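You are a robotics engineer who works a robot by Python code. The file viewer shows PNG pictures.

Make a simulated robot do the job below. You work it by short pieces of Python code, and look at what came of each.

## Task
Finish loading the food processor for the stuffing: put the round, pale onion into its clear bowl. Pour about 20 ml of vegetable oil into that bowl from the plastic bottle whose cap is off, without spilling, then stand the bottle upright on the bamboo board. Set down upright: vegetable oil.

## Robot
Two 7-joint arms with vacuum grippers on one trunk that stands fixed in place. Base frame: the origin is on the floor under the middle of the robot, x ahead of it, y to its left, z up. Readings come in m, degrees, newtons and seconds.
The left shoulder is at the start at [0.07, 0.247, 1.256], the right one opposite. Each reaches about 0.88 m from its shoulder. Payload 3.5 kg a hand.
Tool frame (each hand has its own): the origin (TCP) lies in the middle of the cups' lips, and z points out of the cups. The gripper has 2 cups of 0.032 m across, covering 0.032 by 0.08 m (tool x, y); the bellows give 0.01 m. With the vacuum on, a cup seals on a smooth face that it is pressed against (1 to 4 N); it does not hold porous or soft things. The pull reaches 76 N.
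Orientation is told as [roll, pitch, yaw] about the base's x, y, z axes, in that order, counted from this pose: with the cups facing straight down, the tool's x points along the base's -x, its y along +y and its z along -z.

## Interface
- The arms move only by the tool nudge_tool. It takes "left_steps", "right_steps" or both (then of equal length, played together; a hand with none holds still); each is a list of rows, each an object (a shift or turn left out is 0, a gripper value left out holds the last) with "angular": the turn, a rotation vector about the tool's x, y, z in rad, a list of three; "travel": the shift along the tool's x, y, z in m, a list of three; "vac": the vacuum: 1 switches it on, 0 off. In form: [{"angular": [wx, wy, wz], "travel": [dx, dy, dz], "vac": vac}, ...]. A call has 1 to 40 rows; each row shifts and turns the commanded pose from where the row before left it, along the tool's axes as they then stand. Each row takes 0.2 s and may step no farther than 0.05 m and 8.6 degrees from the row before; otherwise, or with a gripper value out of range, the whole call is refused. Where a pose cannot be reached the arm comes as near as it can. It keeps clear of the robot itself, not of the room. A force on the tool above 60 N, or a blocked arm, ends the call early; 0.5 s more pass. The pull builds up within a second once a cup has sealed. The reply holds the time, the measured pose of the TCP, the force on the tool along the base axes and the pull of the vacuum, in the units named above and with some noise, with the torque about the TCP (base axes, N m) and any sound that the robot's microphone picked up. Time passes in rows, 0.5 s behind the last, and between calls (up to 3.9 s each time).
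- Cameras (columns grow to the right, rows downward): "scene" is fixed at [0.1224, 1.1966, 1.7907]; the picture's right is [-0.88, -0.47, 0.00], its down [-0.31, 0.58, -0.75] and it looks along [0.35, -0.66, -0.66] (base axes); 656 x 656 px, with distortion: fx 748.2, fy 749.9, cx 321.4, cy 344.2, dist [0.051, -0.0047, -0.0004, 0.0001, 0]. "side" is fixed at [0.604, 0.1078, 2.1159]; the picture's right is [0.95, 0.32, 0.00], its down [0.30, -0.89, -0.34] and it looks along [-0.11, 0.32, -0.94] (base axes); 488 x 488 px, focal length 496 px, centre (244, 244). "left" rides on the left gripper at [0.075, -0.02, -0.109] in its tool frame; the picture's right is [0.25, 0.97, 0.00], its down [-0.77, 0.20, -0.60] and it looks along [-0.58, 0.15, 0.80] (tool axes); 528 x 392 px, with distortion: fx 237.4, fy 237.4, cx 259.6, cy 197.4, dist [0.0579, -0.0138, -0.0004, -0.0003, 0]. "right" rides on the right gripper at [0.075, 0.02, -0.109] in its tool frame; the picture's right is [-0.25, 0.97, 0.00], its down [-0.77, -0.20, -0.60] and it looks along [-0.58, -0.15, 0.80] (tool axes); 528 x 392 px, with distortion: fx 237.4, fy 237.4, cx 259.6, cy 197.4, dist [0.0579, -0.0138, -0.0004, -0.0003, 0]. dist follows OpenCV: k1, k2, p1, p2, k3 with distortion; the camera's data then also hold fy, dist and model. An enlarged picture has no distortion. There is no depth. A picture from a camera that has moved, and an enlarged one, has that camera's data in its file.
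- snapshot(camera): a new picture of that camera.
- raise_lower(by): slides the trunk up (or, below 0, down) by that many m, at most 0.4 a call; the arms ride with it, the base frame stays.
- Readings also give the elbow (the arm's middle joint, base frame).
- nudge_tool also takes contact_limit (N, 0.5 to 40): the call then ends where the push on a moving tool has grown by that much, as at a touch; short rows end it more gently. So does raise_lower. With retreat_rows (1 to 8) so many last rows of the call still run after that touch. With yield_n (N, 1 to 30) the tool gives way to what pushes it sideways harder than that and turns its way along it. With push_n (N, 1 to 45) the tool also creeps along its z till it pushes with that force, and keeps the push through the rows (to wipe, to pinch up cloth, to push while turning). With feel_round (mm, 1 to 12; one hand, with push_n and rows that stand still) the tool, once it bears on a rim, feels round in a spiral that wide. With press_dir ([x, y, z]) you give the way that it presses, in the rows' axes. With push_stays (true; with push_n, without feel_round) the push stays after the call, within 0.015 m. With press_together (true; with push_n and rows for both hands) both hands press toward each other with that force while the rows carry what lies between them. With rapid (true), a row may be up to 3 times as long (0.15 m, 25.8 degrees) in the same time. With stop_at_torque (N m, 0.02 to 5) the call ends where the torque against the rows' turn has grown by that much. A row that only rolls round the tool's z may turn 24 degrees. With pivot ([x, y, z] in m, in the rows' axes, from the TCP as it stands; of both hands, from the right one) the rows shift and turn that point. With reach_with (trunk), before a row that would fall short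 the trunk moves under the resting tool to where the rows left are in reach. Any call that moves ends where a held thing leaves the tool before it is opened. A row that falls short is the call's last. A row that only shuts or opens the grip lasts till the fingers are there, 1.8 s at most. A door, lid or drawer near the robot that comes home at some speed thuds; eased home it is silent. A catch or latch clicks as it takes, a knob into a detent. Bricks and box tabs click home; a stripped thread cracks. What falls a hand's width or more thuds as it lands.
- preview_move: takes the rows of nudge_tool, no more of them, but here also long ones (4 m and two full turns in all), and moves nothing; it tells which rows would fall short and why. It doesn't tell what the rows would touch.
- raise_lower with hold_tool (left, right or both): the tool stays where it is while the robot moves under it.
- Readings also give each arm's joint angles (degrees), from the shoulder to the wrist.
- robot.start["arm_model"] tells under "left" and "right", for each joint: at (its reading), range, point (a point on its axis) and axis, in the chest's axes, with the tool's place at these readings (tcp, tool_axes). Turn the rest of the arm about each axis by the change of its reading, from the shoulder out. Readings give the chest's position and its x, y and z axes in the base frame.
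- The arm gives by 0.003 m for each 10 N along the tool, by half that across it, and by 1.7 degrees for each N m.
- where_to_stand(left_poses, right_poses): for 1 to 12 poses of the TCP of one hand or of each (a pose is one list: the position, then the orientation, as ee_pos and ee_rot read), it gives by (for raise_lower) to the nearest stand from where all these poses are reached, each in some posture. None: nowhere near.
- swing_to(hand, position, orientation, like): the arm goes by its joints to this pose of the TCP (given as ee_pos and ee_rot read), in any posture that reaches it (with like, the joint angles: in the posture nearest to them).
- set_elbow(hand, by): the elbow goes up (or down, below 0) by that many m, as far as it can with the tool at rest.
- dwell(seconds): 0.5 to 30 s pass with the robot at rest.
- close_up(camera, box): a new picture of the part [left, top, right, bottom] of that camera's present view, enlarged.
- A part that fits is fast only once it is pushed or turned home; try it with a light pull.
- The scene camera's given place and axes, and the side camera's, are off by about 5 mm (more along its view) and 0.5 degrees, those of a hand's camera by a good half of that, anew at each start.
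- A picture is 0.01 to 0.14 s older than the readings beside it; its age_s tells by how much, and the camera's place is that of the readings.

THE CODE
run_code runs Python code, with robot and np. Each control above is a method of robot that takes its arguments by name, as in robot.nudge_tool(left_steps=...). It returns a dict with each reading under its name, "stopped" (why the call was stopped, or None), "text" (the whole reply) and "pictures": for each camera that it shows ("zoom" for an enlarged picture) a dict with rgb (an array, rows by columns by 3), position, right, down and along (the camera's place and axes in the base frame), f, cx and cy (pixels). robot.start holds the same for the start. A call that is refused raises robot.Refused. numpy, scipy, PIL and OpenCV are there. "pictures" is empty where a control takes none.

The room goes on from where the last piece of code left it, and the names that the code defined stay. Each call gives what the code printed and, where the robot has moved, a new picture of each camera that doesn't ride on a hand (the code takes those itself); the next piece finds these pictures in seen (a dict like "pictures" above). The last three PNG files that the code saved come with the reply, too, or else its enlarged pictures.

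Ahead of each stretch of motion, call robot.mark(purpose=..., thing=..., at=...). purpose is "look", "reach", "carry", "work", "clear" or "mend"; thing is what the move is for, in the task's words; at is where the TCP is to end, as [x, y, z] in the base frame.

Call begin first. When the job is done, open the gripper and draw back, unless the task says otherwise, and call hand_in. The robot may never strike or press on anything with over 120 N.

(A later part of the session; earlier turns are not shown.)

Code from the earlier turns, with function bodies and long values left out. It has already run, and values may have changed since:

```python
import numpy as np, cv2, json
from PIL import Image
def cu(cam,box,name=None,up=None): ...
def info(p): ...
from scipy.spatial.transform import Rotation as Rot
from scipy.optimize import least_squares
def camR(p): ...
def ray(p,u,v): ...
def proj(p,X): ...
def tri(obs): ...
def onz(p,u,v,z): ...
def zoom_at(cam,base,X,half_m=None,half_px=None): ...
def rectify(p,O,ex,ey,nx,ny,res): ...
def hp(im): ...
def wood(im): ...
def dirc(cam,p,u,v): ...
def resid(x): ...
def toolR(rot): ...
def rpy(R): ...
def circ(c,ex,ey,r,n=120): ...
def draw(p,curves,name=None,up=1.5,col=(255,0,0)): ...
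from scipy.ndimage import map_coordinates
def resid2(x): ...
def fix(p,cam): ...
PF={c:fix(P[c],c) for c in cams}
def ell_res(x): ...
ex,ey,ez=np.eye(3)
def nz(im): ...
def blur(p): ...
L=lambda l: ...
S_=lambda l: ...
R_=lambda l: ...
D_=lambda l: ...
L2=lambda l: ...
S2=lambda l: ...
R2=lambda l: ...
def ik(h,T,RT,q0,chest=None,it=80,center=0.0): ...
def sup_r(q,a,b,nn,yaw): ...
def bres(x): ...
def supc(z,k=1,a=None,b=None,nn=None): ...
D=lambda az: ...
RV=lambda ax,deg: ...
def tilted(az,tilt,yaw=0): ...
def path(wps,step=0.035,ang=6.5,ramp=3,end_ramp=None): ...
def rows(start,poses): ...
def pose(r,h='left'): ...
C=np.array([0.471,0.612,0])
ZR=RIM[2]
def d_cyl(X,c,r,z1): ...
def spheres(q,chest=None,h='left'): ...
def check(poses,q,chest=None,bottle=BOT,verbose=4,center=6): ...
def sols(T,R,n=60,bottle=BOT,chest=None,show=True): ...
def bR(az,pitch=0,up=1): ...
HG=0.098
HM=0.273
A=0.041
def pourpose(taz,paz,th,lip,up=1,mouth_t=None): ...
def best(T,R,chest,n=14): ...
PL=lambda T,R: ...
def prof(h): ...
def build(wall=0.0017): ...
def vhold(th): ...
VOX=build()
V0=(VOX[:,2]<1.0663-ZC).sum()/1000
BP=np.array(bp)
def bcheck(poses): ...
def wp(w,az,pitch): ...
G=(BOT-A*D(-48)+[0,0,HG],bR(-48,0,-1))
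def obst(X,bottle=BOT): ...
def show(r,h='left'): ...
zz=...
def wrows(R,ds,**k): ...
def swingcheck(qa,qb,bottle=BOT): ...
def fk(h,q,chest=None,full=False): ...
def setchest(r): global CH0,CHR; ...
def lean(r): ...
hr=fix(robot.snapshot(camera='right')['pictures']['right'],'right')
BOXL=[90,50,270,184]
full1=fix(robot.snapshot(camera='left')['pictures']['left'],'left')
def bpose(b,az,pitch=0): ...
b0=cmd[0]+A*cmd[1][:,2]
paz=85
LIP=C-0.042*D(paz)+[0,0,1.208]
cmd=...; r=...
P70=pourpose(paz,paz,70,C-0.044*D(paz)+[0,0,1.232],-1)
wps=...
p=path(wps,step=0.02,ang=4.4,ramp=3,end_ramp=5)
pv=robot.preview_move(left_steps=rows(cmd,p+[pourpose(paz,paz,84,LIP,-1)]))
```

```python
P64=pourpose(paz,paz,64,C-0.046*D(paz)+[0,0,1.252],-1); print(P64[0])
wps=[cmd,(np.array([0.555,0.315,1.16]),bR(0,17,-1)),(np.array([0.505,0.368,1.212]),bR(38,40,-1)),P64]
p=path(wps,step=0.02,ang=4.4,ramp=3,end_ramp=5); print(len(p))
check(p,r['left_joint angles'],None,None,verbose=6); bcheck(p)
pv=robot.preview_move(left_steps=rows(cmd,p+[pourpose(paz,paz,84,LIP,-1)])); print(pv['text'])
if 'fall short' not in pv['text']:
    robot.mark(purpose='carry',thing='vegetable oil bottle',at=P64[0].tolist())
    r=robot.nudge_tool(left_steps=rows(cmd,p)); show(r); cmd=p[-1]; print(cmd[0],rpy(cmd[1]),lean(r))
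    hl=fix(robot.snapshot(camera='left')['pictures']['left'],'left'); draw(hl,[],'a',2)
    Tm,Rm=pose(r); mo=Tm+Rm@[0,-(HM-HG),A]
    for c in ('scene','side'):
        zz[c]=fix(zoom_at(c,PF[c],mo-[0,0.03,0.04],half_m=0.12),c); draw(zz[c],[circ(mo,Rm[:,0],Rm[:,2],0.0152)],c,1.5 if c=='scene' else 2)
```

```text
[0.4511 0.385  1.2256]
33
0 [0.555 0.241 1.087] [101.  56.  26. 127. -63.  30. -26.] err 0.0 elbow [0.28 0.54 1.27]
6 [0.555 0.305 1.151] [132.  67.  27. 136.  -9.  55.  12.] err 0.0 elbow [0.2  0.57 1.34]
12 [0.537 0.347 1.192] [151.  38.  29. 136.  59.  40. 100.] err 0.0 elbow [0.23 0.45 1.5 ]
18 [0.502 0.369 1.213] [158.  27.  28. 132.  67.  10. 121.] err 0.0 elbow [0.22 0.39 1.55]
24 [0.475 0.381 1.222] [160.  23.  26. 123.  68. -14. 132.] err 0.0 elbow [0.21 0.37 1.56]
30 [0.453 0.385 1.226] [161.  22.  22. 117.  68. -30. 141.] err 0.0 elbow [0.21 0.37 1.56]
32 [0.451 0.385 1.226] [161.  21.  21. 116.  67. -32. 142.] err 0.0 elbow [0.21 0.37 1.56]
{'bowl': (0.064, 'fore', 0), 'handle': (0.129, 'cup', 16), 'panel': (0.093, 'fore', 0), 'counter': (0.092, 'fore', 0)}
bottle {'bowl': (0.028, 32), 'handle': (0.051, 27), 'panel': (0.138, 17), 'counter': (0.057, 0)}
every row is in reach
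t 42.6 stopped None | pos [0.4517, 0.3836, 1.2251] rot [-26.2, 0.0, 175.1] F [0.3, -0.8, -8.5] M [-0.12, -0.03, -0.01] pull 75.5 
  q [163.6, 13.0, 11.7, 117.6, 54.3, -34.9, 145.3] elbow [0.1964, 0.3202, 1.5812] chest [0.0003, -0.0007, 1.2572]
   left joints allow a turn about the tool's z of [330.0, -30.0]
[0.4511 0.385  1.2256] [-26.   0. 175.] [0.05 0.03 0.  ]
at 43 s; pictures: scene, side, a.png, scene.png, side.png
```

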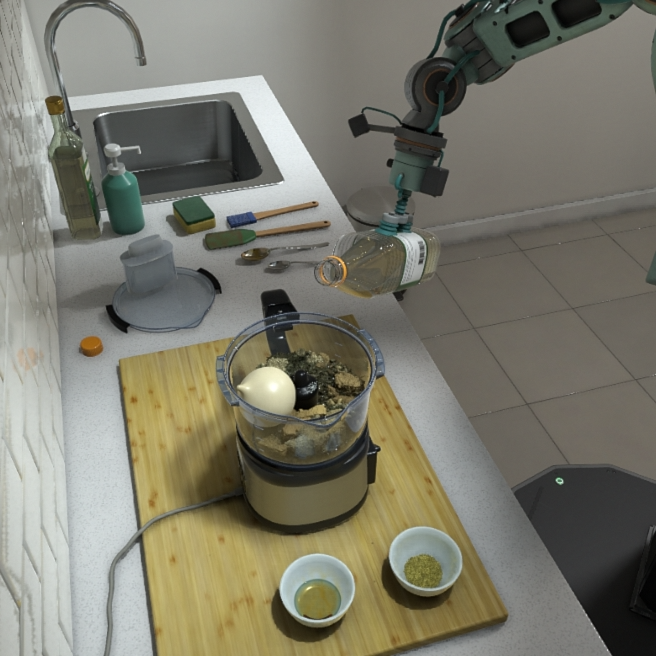

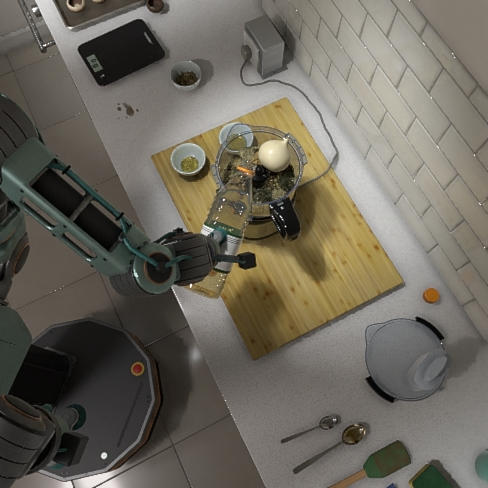

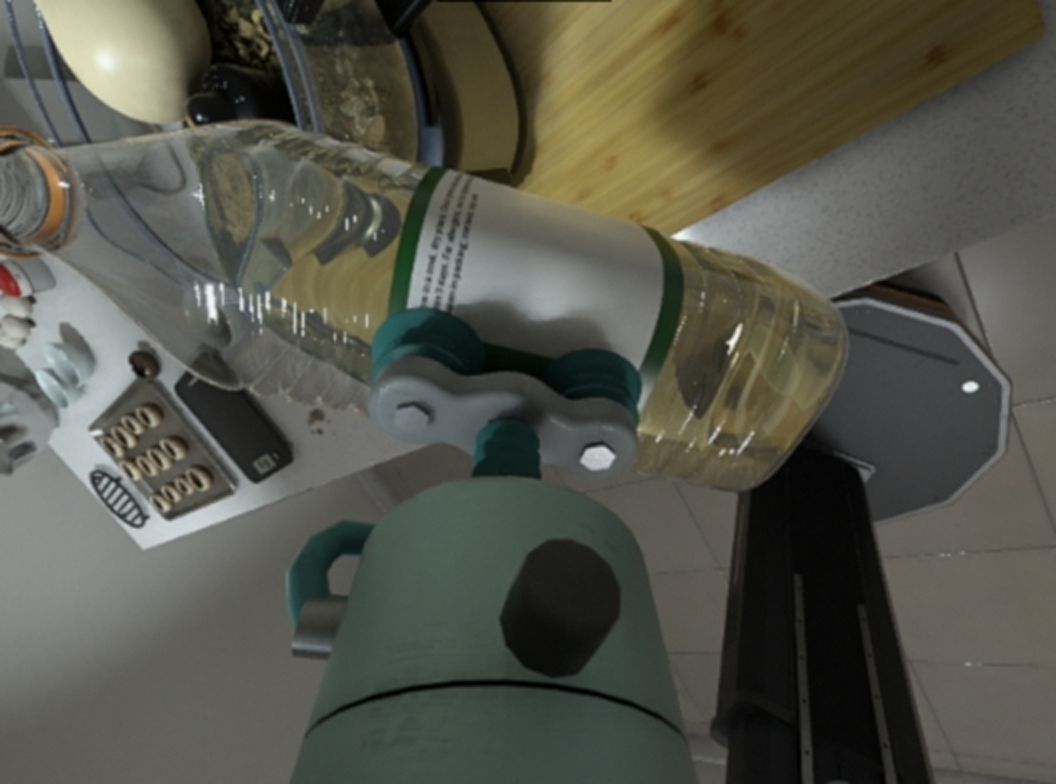

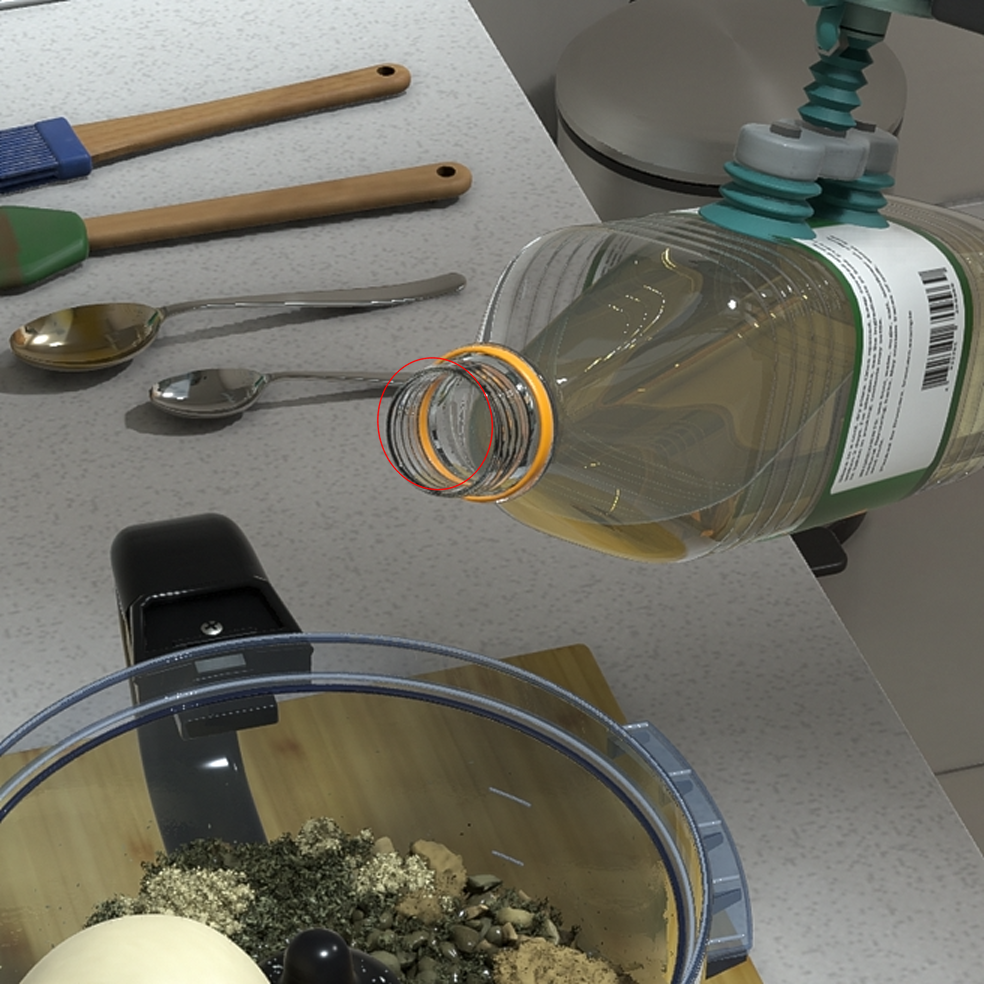

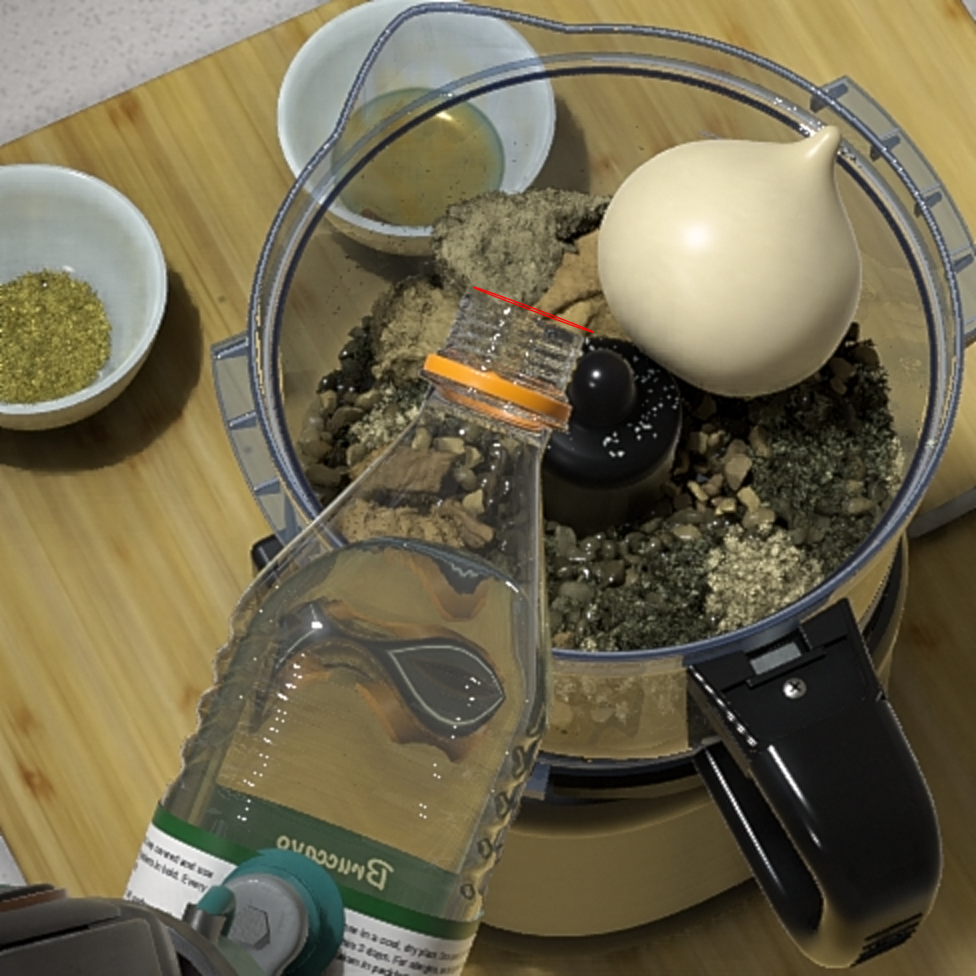

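```python
mo_m,e=tri([(zz['scene'],445/1.5,431/1.5),(zz['side'],528/2,313/2)]); print(mo_m,e,Rm.T@(mo_m-Tm))
def level(th,V):
    t=np.radians(th); zv=(VOX[:,2]-0.273)*np.cos(t)-(VOX[:,0]-0.0135)*np.sin(t); k=int(V*1000)
    return np.partition(zv,k)[k]
def edge_h(th,lv,side=1):
    t=np.radians(th); h=np.linspace(0,0.273,2000); x=side*(prof(h)[0]-0.0017)
    return np.interp(lv,np.maximum.accumulate((h-0.273)*np.cos(t)-(x-0.0135)*np.sin(t)),h)
for th in (63,64,65,72,74,75,76,77,78,79,80,81,82): lv=level(th,V0); print(th,round(lv*1000,1),round(edge_h(th,lv),4),round(edge_h(th,lv,-1),4))
ax_=(mo_m-(Tm+Rm@[0,0,A])); ax_/=np.linalg.norm(ax_); th=np.degrees(np.arccos(ax_[2])); print('tilt',th)
low=-(ez-ax_*ax_[2]); low/=np.linalg.norm(low)
h=np.linspace(0.15,0.273,500); X=mo_m+np.outer(h-0.273,ax_)+np.outer(prof(h)[0]-0.0017,low); uv=proj(zz['side'],X)*2
i=np.abs(uv[:,1]-548).argmin(); print(h[i],uv[i],X[i,2]-X[-1,2])
```

```text
[0.4649 0.5575 1.2639] [np.float64(0.6), np.float64(0.6)] [-0.0017 -0.1736  0.0422]
63 -38.8 0.2135 0.0843
64 -36.7 0.215 0.0815
65 -34.6 0.2165 0.0784
72 -18.9 0.2291 0.05
74 -14.1 0.2337 0.0384
75 -11.7 0.2362 0.0317
76 -9.1 0.2395 0.0242
77 -6.6 0.2437 0.0158
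78 -4.0 0.2538 0.0085
79 -1.4 0.2659 0.0042
80 1.3 0.273 0.0018
81 3.9 0.273 0.0
82 6.6 0.273 0.0
tilt 64.20113651073619
0.21482765531062126 [461.5594 547.7563] -0.03664905052957157
at 43 s; pictures: none, as the robot has not moved
```

```python
mouth_t=cmd[1].T@(mo_m-cmd[0]); print(mouth_t)
def PP(th):
    zl=1.204+0.0014*max(0,80-th)+0.00009*max(0,80-th)**2; rho=0.040+0.0005*max(0,80-th)
    return pourpose(paz,paz,th,C-rho*D(paz)+[0,0,zl],-1,mouth_t)
ths=[64.6,65.8,67.3,68.9,70.5,72,73.4,74.6,75.6,76.4,77,77.35,77.5]
p=[PP(t) for t in ths]; d0=cmd[0]-PP(64)[0]; print(d0)
p=[(T+d0*(77.5-t)/13.5,R) for (T,R),t in zip(p,ths)]
def rimclear(poses):
    o=[]
    for T,R in poses:
        X=T+(BP+mouth_t-[0,-(HM-HG),A])@R.T; o.append(round(np.hypot(np.linalg.norm(X[:,:2]-C[:2],axis=1)-0.095,X[:,2]-ZR).min()-0.002,3).item())
    return o
print(rimclear(p+[PP(80),PP(82)])); bcheck(p+[PP(80)])
robot.mark(purpose='work',thing='pour vegetable oil into the bowl',at=PP(80)[0].tolist())
r=robot.nudge_tool(left_steps=rows(cmd,p)+[{}]*2); show(r); cmd=p[-1]; TH=77.5; print(cmd[0],rpy(cmd[1]))
lipw=C-0.04*D(paz)+[0,0,1.204]
def boxat(c,X,half):
    u,v=proj(PF[c],X)[0]; return [int(u-half),int(v-half),int(u-half)+2*half,int(v-half)+2*half]
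BX={'scene':boxat('scene',lipw+[0,0,-0.025],66),'side':boxat('side',lipw-0.05*D(paz),41)}
def look(save=True):
    o={c:fix(cu(c,BX[c]),c) for c in BX}; o['left']=fix(cu('left',[270,90,450,224+20]),'left')
    if save:
        for c in o: draw(o[c],[],c,1.5 if c=='scene' else 2)
    return o
LOG=[(r,TH,look())]
```

```text
[-0.0013 -0.1723  0.0415]
[-0.0013 -0.0001  0.0009]
[0.031, 0.028, 0.026, 0.023, 0.021, 0.019, 0.018, 0.017, 0.015, 0.015, 0.014, 0.014, 0.014, 0.013, 0.016]
bottle {'bowl': (0.008, 13), 'handle': (0.045, 13), 'panel': (0.142, 8), 'counter': (0.184, 0)}
t 46.4 stopped None | pos [0.4528, 0.3915, 1.2253] rot [-12.8, 0.2, 175.1] F [-0.1, 0.2, -7.8] M [-0.05, 0.01, -0.02] pull 75.0 
  q [165.7, 21.3, 9.4, 113.7, 50.8, -41.3, 140.3] elbow [0.1847, 0.3714, 1.5738] chest [0.0004, 0.0006, 1.2565]
   left_mean force [0.16, 0.12, -7.38]
   right_mean force [0.38, 0.01, 0.22]
   left joints allow a turn about the tool's z of [330.0, -30.0]
[0.453  0.3911 1.2259] [-12.5   0.  175. ]
at 47 s; pictures: scene, side, scene.png, side.png, left.png
```

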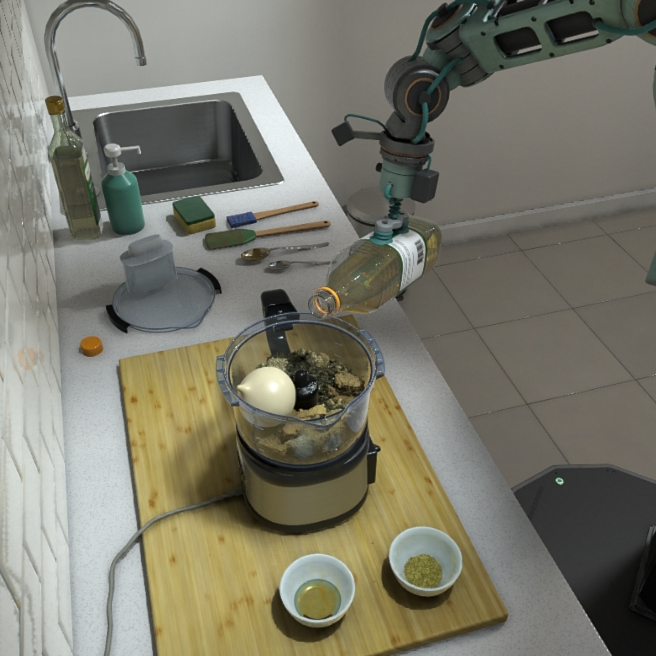

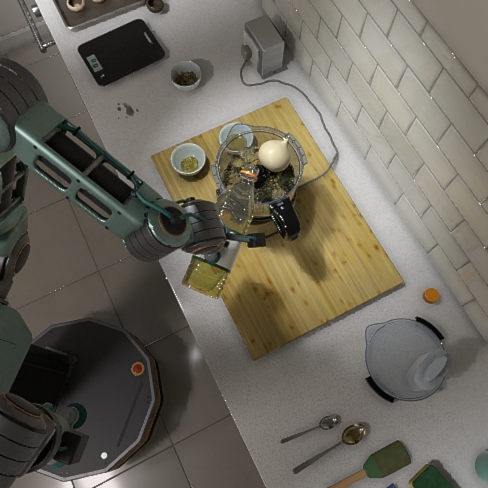

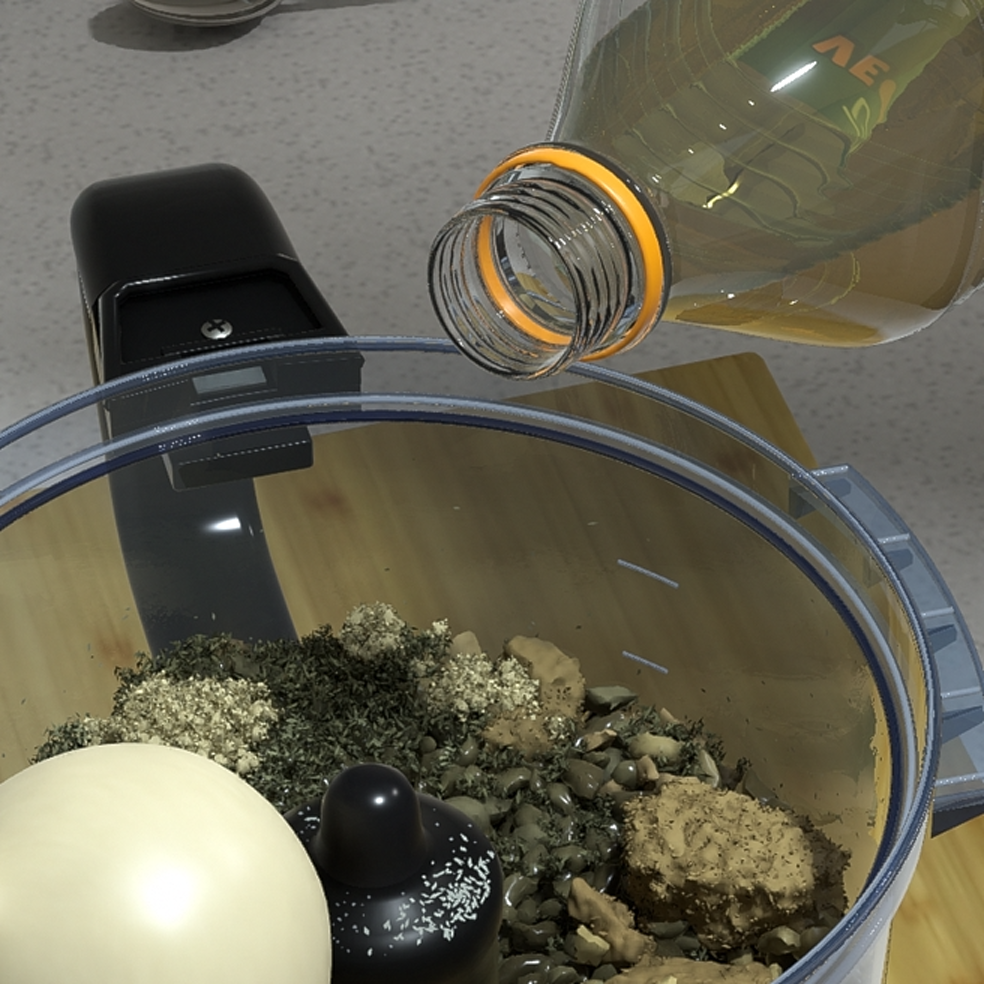

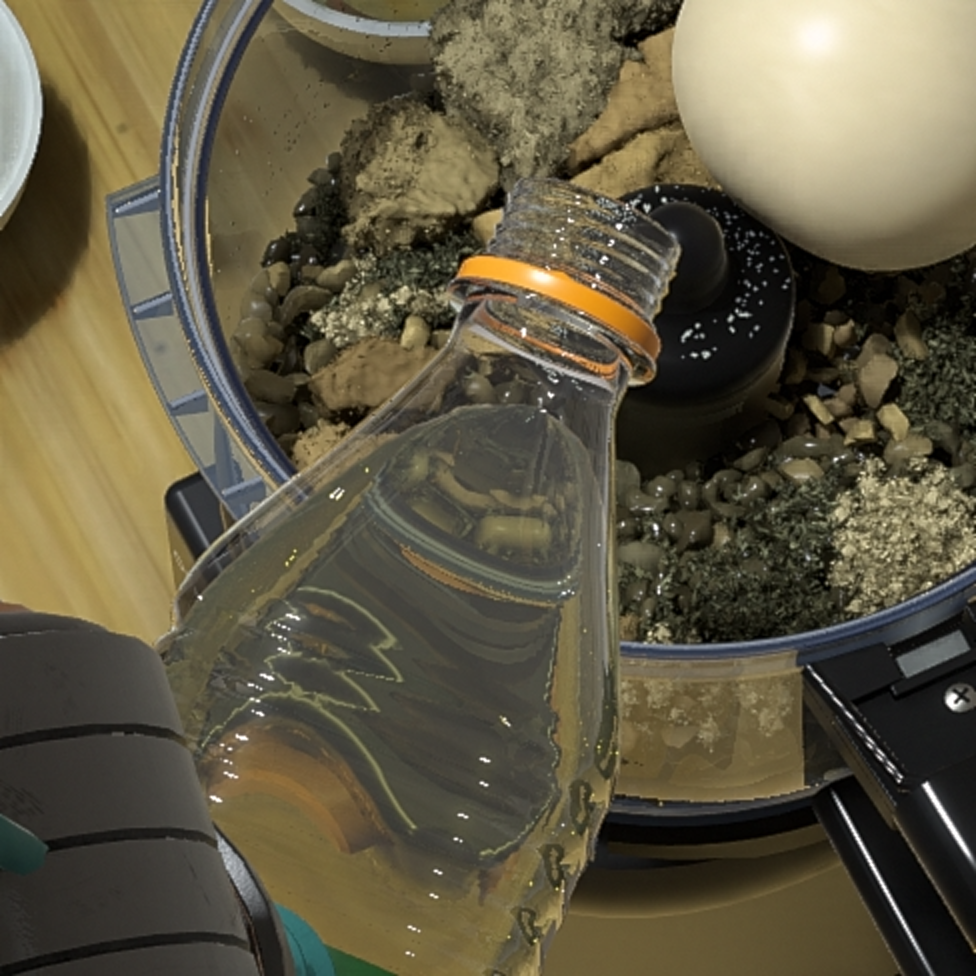

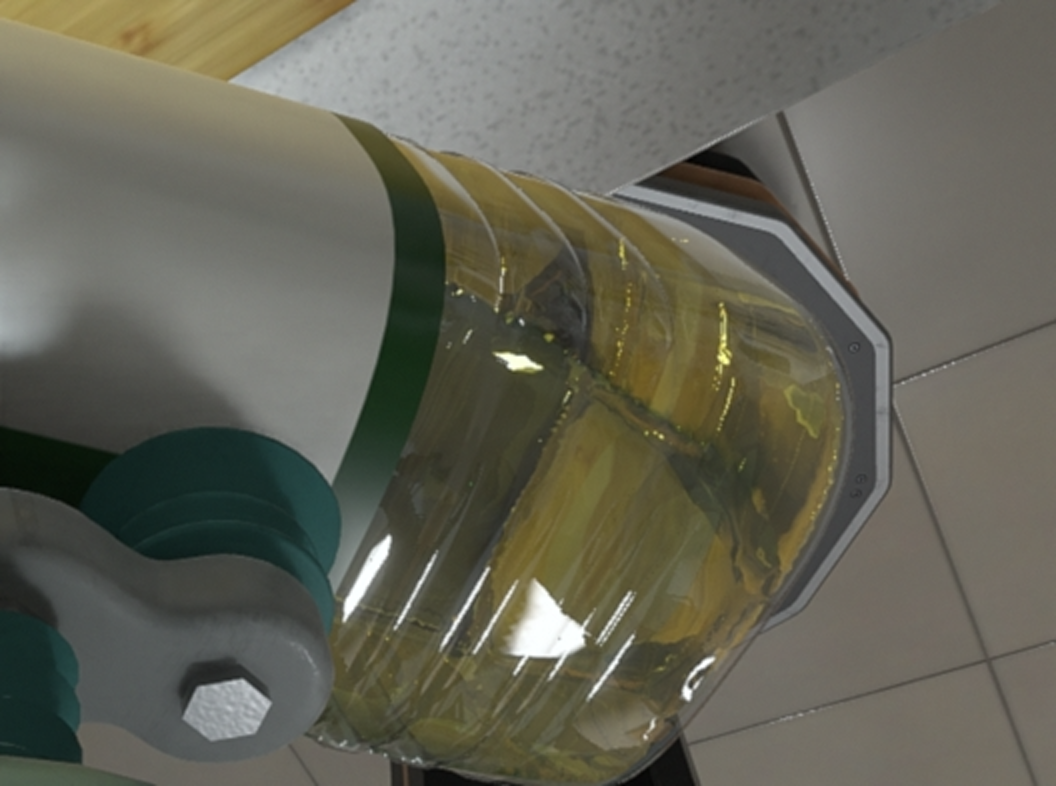

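```python
o=LOG[-1][2]; Tm,Rm=pose(r)
mo_m,e=tri([(o['scene'],505/1.5,291/1.5),(o['side'],597/2,212/2)]); print(mo_m,e,Rm.T@(mo_m-Tm))
ax_=(mo_m-(Tm+Rm@[0,0,A])); ax_/=np.linalg.norm(ax_); th=np.degrees(np.arccos(ax_[2])); print('tilt',th)
low=-(ez-ax_*ax_[2]); low/=np.linalg.norm(low)
h=np.linspace(0.15,0.273,500); X=mo_m+np.outer(h-0.273,ax_)+np.outer(prof(h)[0]-0.0017,low); uv=proj(o['side'],X)*2
i=np.abs(uv[:,1]-405).argmin(); print(h[i],uv[i],X[i,2]-X[-1,2],'model',level(th,V0),'lip',X[-1],np.linalg.norm(X[-1,:2]-C[:2]))
def waterline(mo,ax_,lv):
    low=-(ez-ax_*ax_[2]); low/=np.linalg.norm(low); sd=np.cross(ax_,low); h=np.linspace(0.003,0.273,400); a,nn=prof(h); a=a-0.0017
    x=0.0135+(lv-(h-0.273)*ax_[2])/low[2]; m=np.abs(x)<a; y=(a[m]**nn[m]-np.abs(x[m])**nn[m])**(1/nn[m])
    c=mo+np.outer(h[m]-0.273,ax_)+np.outer(x[m],low); return np.vstack([c+np.outer(y,sd),(c-np.outer(y,sd))[::-1],c[:1]+y[0]*sd])
wl=waterline(mo_m,ax_,level(th,V0))
BX2={'scene':[332,210,442,320],'side':[166,225,248,307],'left':[0,40,220,203]}
o2={c:fix(cu(c,BX2[c]),c) for c in BX2}
for c in o2: draw(o2[c],[w[None] for w in wl[::25]],c,1.5 if c=='scene' else 2)
```

```text
[0.4667 0.5701 1.2216] [np.float64(0.1), np.float64(0.1)] [-0.0014 -0.1738  0.0433]
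tilt 77.95671755896556
0.2409559118236473 [534.0911 405.6268] -0.0072857459530750734 model -0.004107769420063589 lip [0.4669 0.5729 1.2084] 0.03932676587729925
at 47 s; pictures: scene.png, side.png, left.png
```

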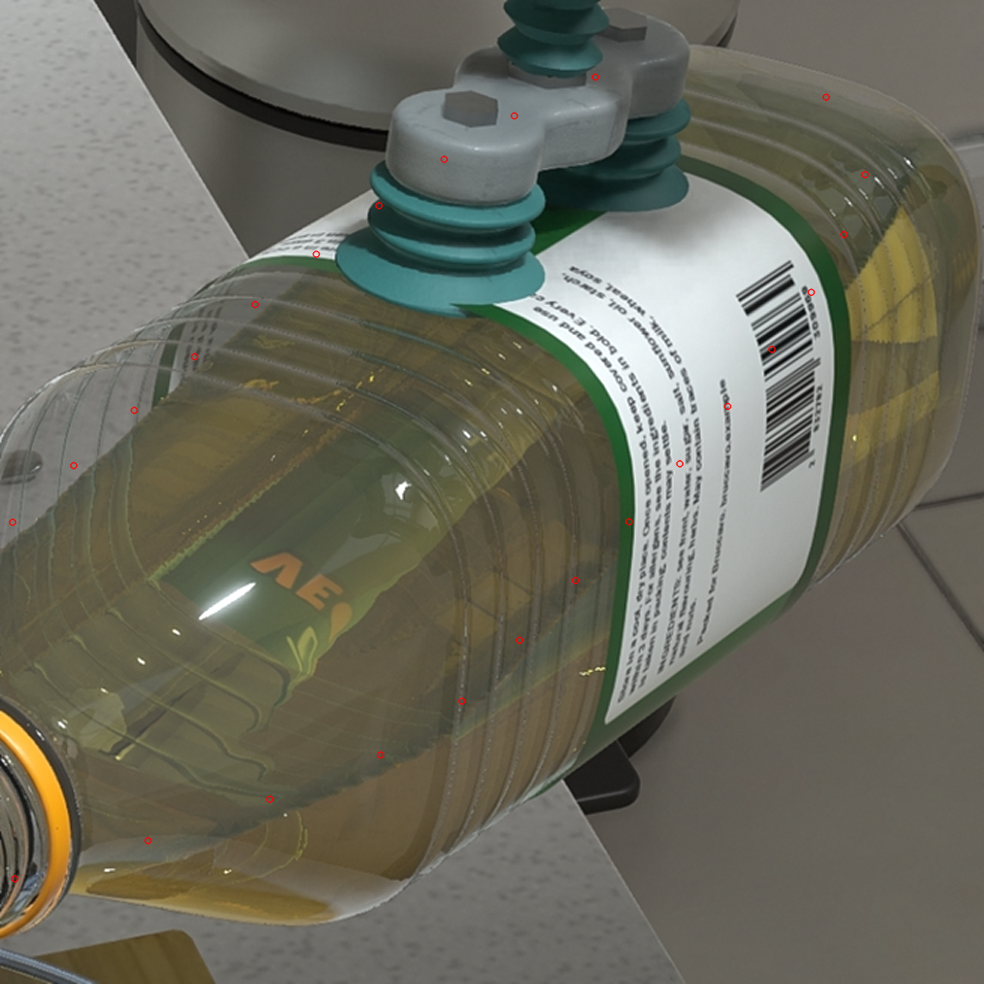

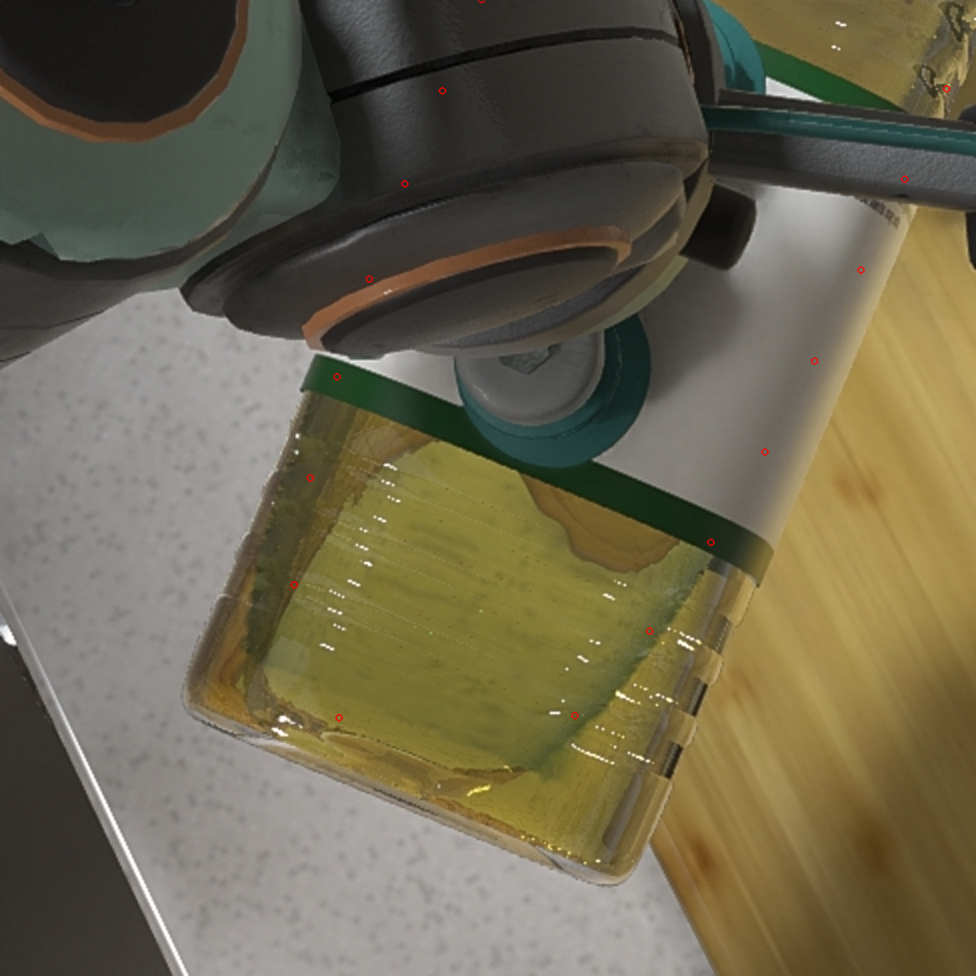

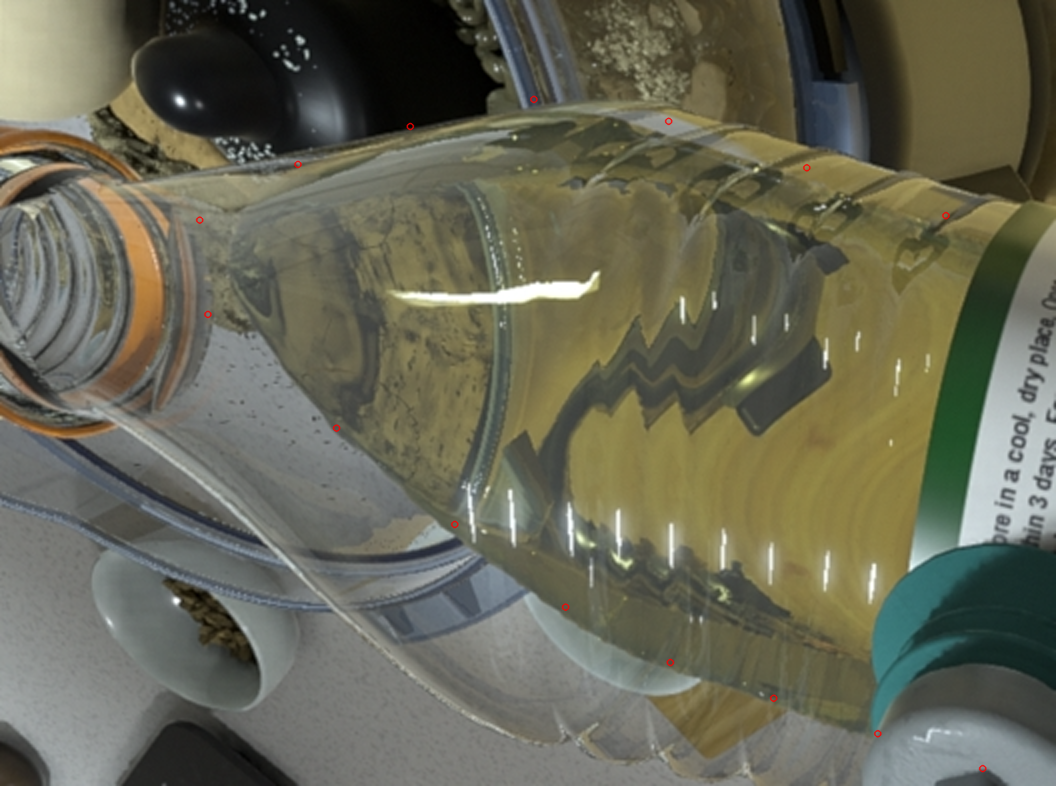

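```python
ax0=mo_m-(Tm+Rm@[-0.0014,0,A+0.0008]); ax0/=np.linalg.norm(ax0); low0=-(ez-ax0*ax0[2]); low0/=np.linalg.norm(low0)
RB0=np.stack([low0,np.cross(ax0,low0),ax0],1); OB0=mo_m-0.273*ax0; TR0=(Tm.copy(),Rm.copy())
VIEWS={'sA':('scene',BX['scene']),'sB':('scene',[322,210,432,320]),'dA':('side',BX['side']),'dB':('side',BX2['side']),'lA':('left',[0,40,240,218]),'lB':('left',[95,140,205,222])}
def grab(): return {k:fix(cu(c,b),c) for k,(c,b) in VIEWS.items()}
REF=grab()
def hit(p,u,v,OB,RB,wall,far):
    o,d=ray(p,u,v); o=RB.T@(o-OB); d=RB.T@d; t0=-(o[:2]@d[:2])/(d[:2]@d[:2]); ts=t0+np.linspace(0,0.12,2400)*(1 if far else -1)
    X=o+np.outer(ts,d); a,nn=prof(X[:,2]); f=(np.abs(X[:,0])**nn+np.abs(X[:,1])**nn)**(1/nn)-(a-wall)
    k=np.where(f<0)[0]
    if len(k)==0 or k.max()==len(f)-1: return X[f.argmin()]
    k=k.max(); return X[k]+(X[k+1]-X[k])*(-f[k]/(f[k+1]-f[k]))
def chan(p,kind):
    g=p['rgb'].astype(np.float32)+3
    if kind=='g': return cv2.GaussianBlur(g[...,1],(0,0),1)
    if kind=='o': return cv2.GaussianBlur(np.clip((g[...,0]-g[...,2])/g[...,0]-0.35,0,0.25)*np.clip((g[...,0]-130)/50,0,1),(0,0),1)
    if kind=='y': return cv2.GaussianBlur((g[...,1]-g[...,2])/g[...,1],(0,0),0.8)
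    if kind=='gr': return cv2.GaussianBlur(np.clip((g[...,1]-g[...,0])/g[...,1],0.1,0.45),(0,0),1)
Image.fromarray(np.hstack([REF['sB']['rgb'],np.repeat(np.clip(chan(REF['sB'],'y')*600,0,255).astype(np.uint8)[...,None],3,2)])).save('a.png')
Image.fromarray(np.hstack([REF['lB']['rgb'],np.repeat(np.clip(chan(REF['lB'],'y')*600,0,255).astype(np.uint8)[...,None],3,2)])).save('b.png')
draw(REF['lA'],[],'c',2);
```

```text
at 47 s; pictures: a.png, b.png, c.png
```

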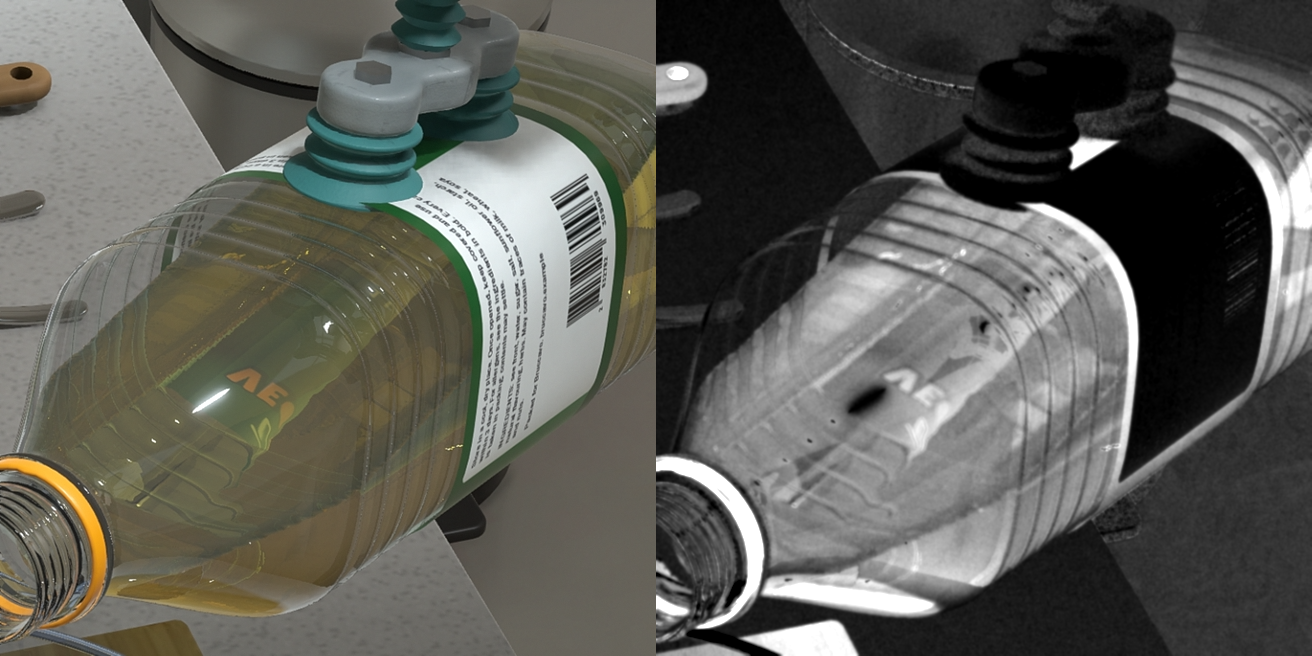

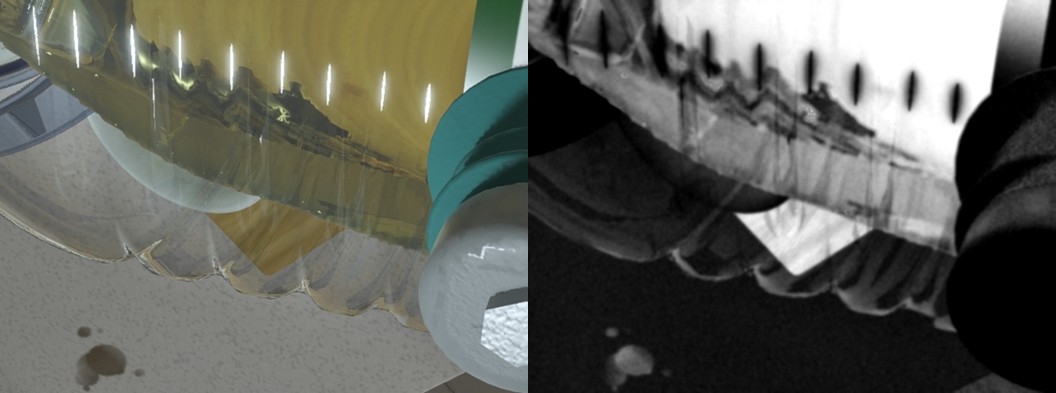

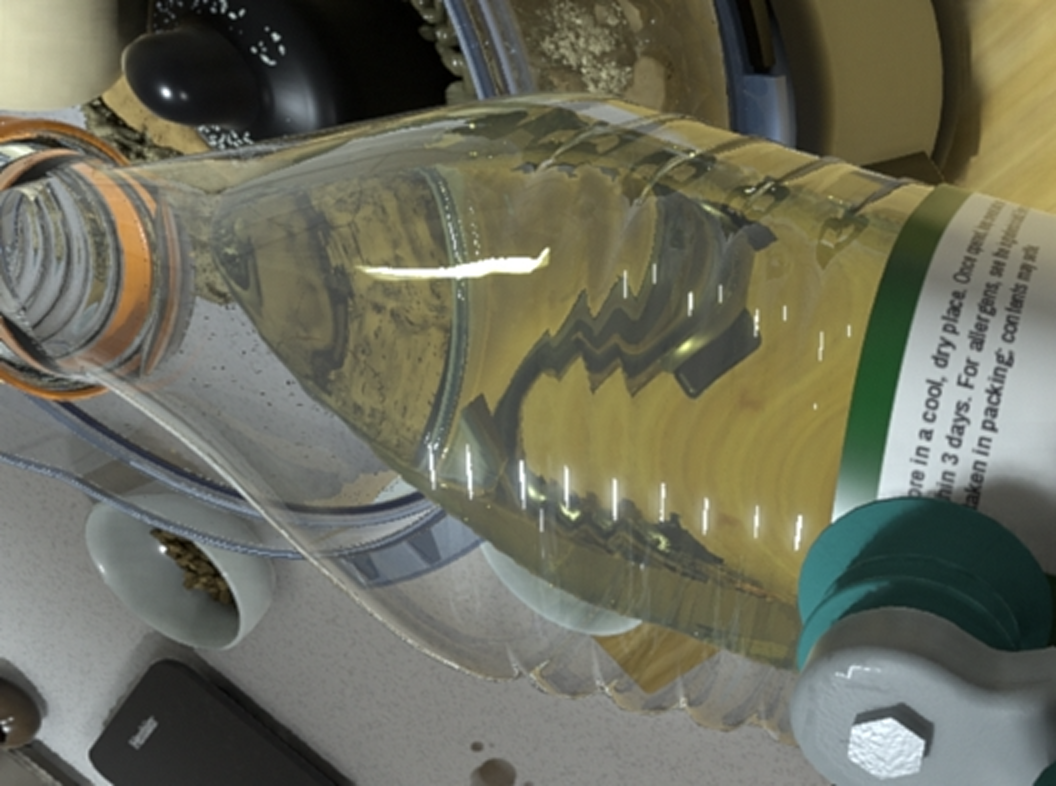

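```python
PATCH=[('sB','g',575,200,22),('sB','g',585,300,22),('sB','g',500,400,20),('sB','g',505,290,20),('sB','g',465,205,20),('sB','g',482,465,16),
       ('sA','o',400,135,55),('dA','o',278,156,62),('dB','gr',165,190,22),('dB','gr',372,275,22),('lA','g',475,200,28),('lA','g',495,125,22),('lA','o',48,120,40)]
ANCH=[]
for k,kind,u,v,hs_ in PATCH:
    if kind=='o':
        o_,d_=ray(REF[k],u,v); o_=RB0.T@(o_-OB0); d_=RB0.T@d_
        cc=circ([0,0,0.253],ex,ey,0.0175); dd=np.linalg.norm(np.cross(cc-o_,d_),axis=1)+0.05*((cc-o_)@d_); ANCH.append(cc[dd.argmin()])
    else: ANCH.append(hit(REF[k],u,v,OB0,RB0,0,False))
ANCH=np.array(ANCH)
def shift(a,b,u,v,hs_,g,sr_=14):
    T=a[v-hs_:v+hs_,u-hs_:u+hs_]; b=cv2.copyMakeBorder(b,80,80,80,80,cv2.BORDER_REPLICATE); gu,gv=int(round(g[0])),int(round(g[1]))
    S=b[80+v+gv-hs_-sr_:80+v+gv+hs_+sr_,80+u+gu-hs_-sr_:80+u+gu+hs_+sr_]
    m=cv2.matchTemplate(S,T,cv2.TM_CCOEFF_NORMED); j,i=np.unravel_index(m[1:-1,1:-1].argmax(),(2*sr_-1,)*2); i+=1;j+=1; mx=m[j,i]
    dx=0.5*(m[j,i-1]-m[j,i+1])/(m[j,i-1]-2*mx+m[j,i+1]); dy=0.5*(m[j-1,i]-m[j+1,i])/(m[j-1,i]-2*mx+m[j+1,i])
    return np.array([gu+i-sr_+dx,gv+j-sr_+dy]),mx
def edgepts(p,A_,B_,n,wid=22):
    y=chan(p,'y'); A_=np.array(A_,float);B_=np.array(B_,float); t=(B_-A_)/np.linalg.norm(B_-A_); nr=np.array([-t[1],t[0]]); ts=np.arange(-wid,wid,0.1); out=[]
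    for f_ in np.linspace(0,1,n):
        q=A_+(B_-A_)*f_; v=np.mean([map_coordinates(y,[q[1]+w*t[1]-.5+ts*nr[1],q[0]+w*t[0]-.5+ts*nr[0]],order=1) for w in (-1.5,0,1.5)],0)
        g=v[40:]-v[:-40]; k=g.argmax()
        if g[k]<0.06: continue
        seg=v[k:k+41]; out.append(q+nr*(ts[k]+0.1*np.sum(np.clip((seg[-1]-seg)/(seg[-1]-seg[0]),0,1))))
    return np.array(out)
LINES={'sB':((95,331),(158,276),22),'lB':((412,247),(352,226),16)}
_i=np.random.default_rng(1).permutation(len(VOX))[:len(VOX)//2]; VX=VOX[_i]
def gauge(I,r,dbg=False):
    T,R=pose(r); dR=R@TR0[1].T; RBg=dR@RB0; OBg=T+dR@(OB0-TR0[0]); sh=[];qual=[]
    for (k,kind,u,v,hs_),X in zip(PATCH,ANCH):
        g=np.zeros(2) if k[0]=='l' else (proj(I[k],OBg+RBg@X)-proj(REF[k],OB0+RB0@X))[0]
        d,m=shift(chan(REF[k],kind),chan(I[k],kind),u,v,hs_,g); sh.append(d); qual.append(m)
    cen=np.array([0,0,0.1])
    def mk(x): Rb=Rot.from_rotvec(x[3:]).as_matrix()@RBg; return OBg+RBg@cen+x[:3]-Rb@cen,Rb
    def rs_(x):
        Ob,Rb=mk(x); o=[((proj(I[k],Ob+Rb@X)-proj(REF[k],OB0+RB0@X))[0]-d)/(0.15 if kind=='g' else 0.3) for (k,kind,*_),X,d in zip(PATCH,ANCH,sh) if k[0]!='l']
        return np.r_[np.concatenate(o),x[3:]/np.radians(0.15)]
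    f=least_squares(rs_,np.zeros(6),x_scale=1e-3,loss='soft_l1'); Ob,Rb=mk(f.x); up=Rb[2]; th=np.degrees(np.arccos(up[2])); zv=np.sort(VX@up); out={}
    for k,(a_,b_,n) in LINES.items():
        if k=='sB':
            Xm=hit(REF[k],*np.mean([a_,b_],0),OB0,RB0,0.0017,True); g=(proj(I[k],Ob+Rb@Xm)-proj(REF[k],OB0+RB0@Xm))[0]
            e=edgepts(I[k],a_+g,b_+g,n); X=np.array([hit(I[k],*q,Ob,Rb,0.0017,True) for q in e])
        else:
            e=edgepts(I[k],a_,b_,n); d=(0.45*sh[-3]+0.45*sh[-2])*0.8+0.1*sh[-1]; d=d*REF['lB']['f']/REF['lA']['f']
            X=np.array([hit(REF[k],*(q-d),OB0,RB0,0.0017,True) for q in e])
        z=np.sort(X@up); zz_=z[len(z)//6:len(z)-len(z)//6].mean(); out[k]=np.searchsorted(zv,zz_)/500
        if dbg: print(k,len(e),'h',X[:,2].mean().round(3),'sd',(z.std()*1000).round(2),'head',round((zz_-np.array([0.0135,0,0.273])@up)*1000,2))
    if dbg: print('fit',np.abs(f.fun).max().round(1),np.round(qual,2),np.round(sh[-3:],1).tolist())
    return th,np.array([out['sB'],out['lB']])
th0,VR=gauge(REF,r,True); print(th0,VR)
HIST=[]
def step(ths,hold=0,dw=None):
    global r,cmd,TH,I
    if dw: r=robot.dwell(seconds=dw)
    else:
        p=[PP(t) for t in ths]; r=robot.nudge_tool(left_steps=rows(cmd,p)+[{}]*hold); cmd=p[-1]; TH=ths[-1]
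    I=grab(); th,V=gauge(I,r,True); HIST.append((r,TH,th,VR-V,I))
    print('t',r['time_s'],r['stopped'],'cmd',TH,'tool',round(90+r['left_ee_rot'][0],1),'true',round(th,2),'poured',(VR-V).round(1),r.get('left_mean force'),r['left_pull'],[(k,r[k]) for k in r if 'sound' in k or 'heard' in k])
    return th,VR-V
def pics():
    draw(I['sA'],[],'a',1.5); draw(I['dA'],[],'b',2)
robot.mark(purpose='work',thing='pour vegetable oil into the bowl',at=PP(80).__getitem__(0).tolist())
step([77.8,78.2,78.6,78.95,79.2,79.4],2); pics()
```

```text
sB 22 h 0.152 sd 0.2 head -5.94
lB 16 h 0.153 sd 1.23 head -3.83
fit 0.1 [1. 1. 1. 1. 1. 1. 1. 1. 1. 1. 1. 1. 1.] [[-0.0, -0.0], [0.0, -0.0], [0.0, -0.0]]
77.68965591742656 [814.114 846.898]
sB 22 h 0.153 sd 0.19 head -0.45
lB 15 h 0.153 sd 0.12 head 1.04
fit 4.3 [0.97 0.98 0.91 0.91 0.92 0.99 0.99 0.98 0.99 0.99 1.   1.   0.68] [[0.1, -0.0], [0.1, 0.1], [-4.0, 10.5]]
t 48.6 None cmd 79.4 tool 79.3 true 79.84 poured [ 4.3 12. ] [-0.06, 0.02, -7.3] 75.6 []
at 49 s; pictures: scene, side, a.png, b.png
```

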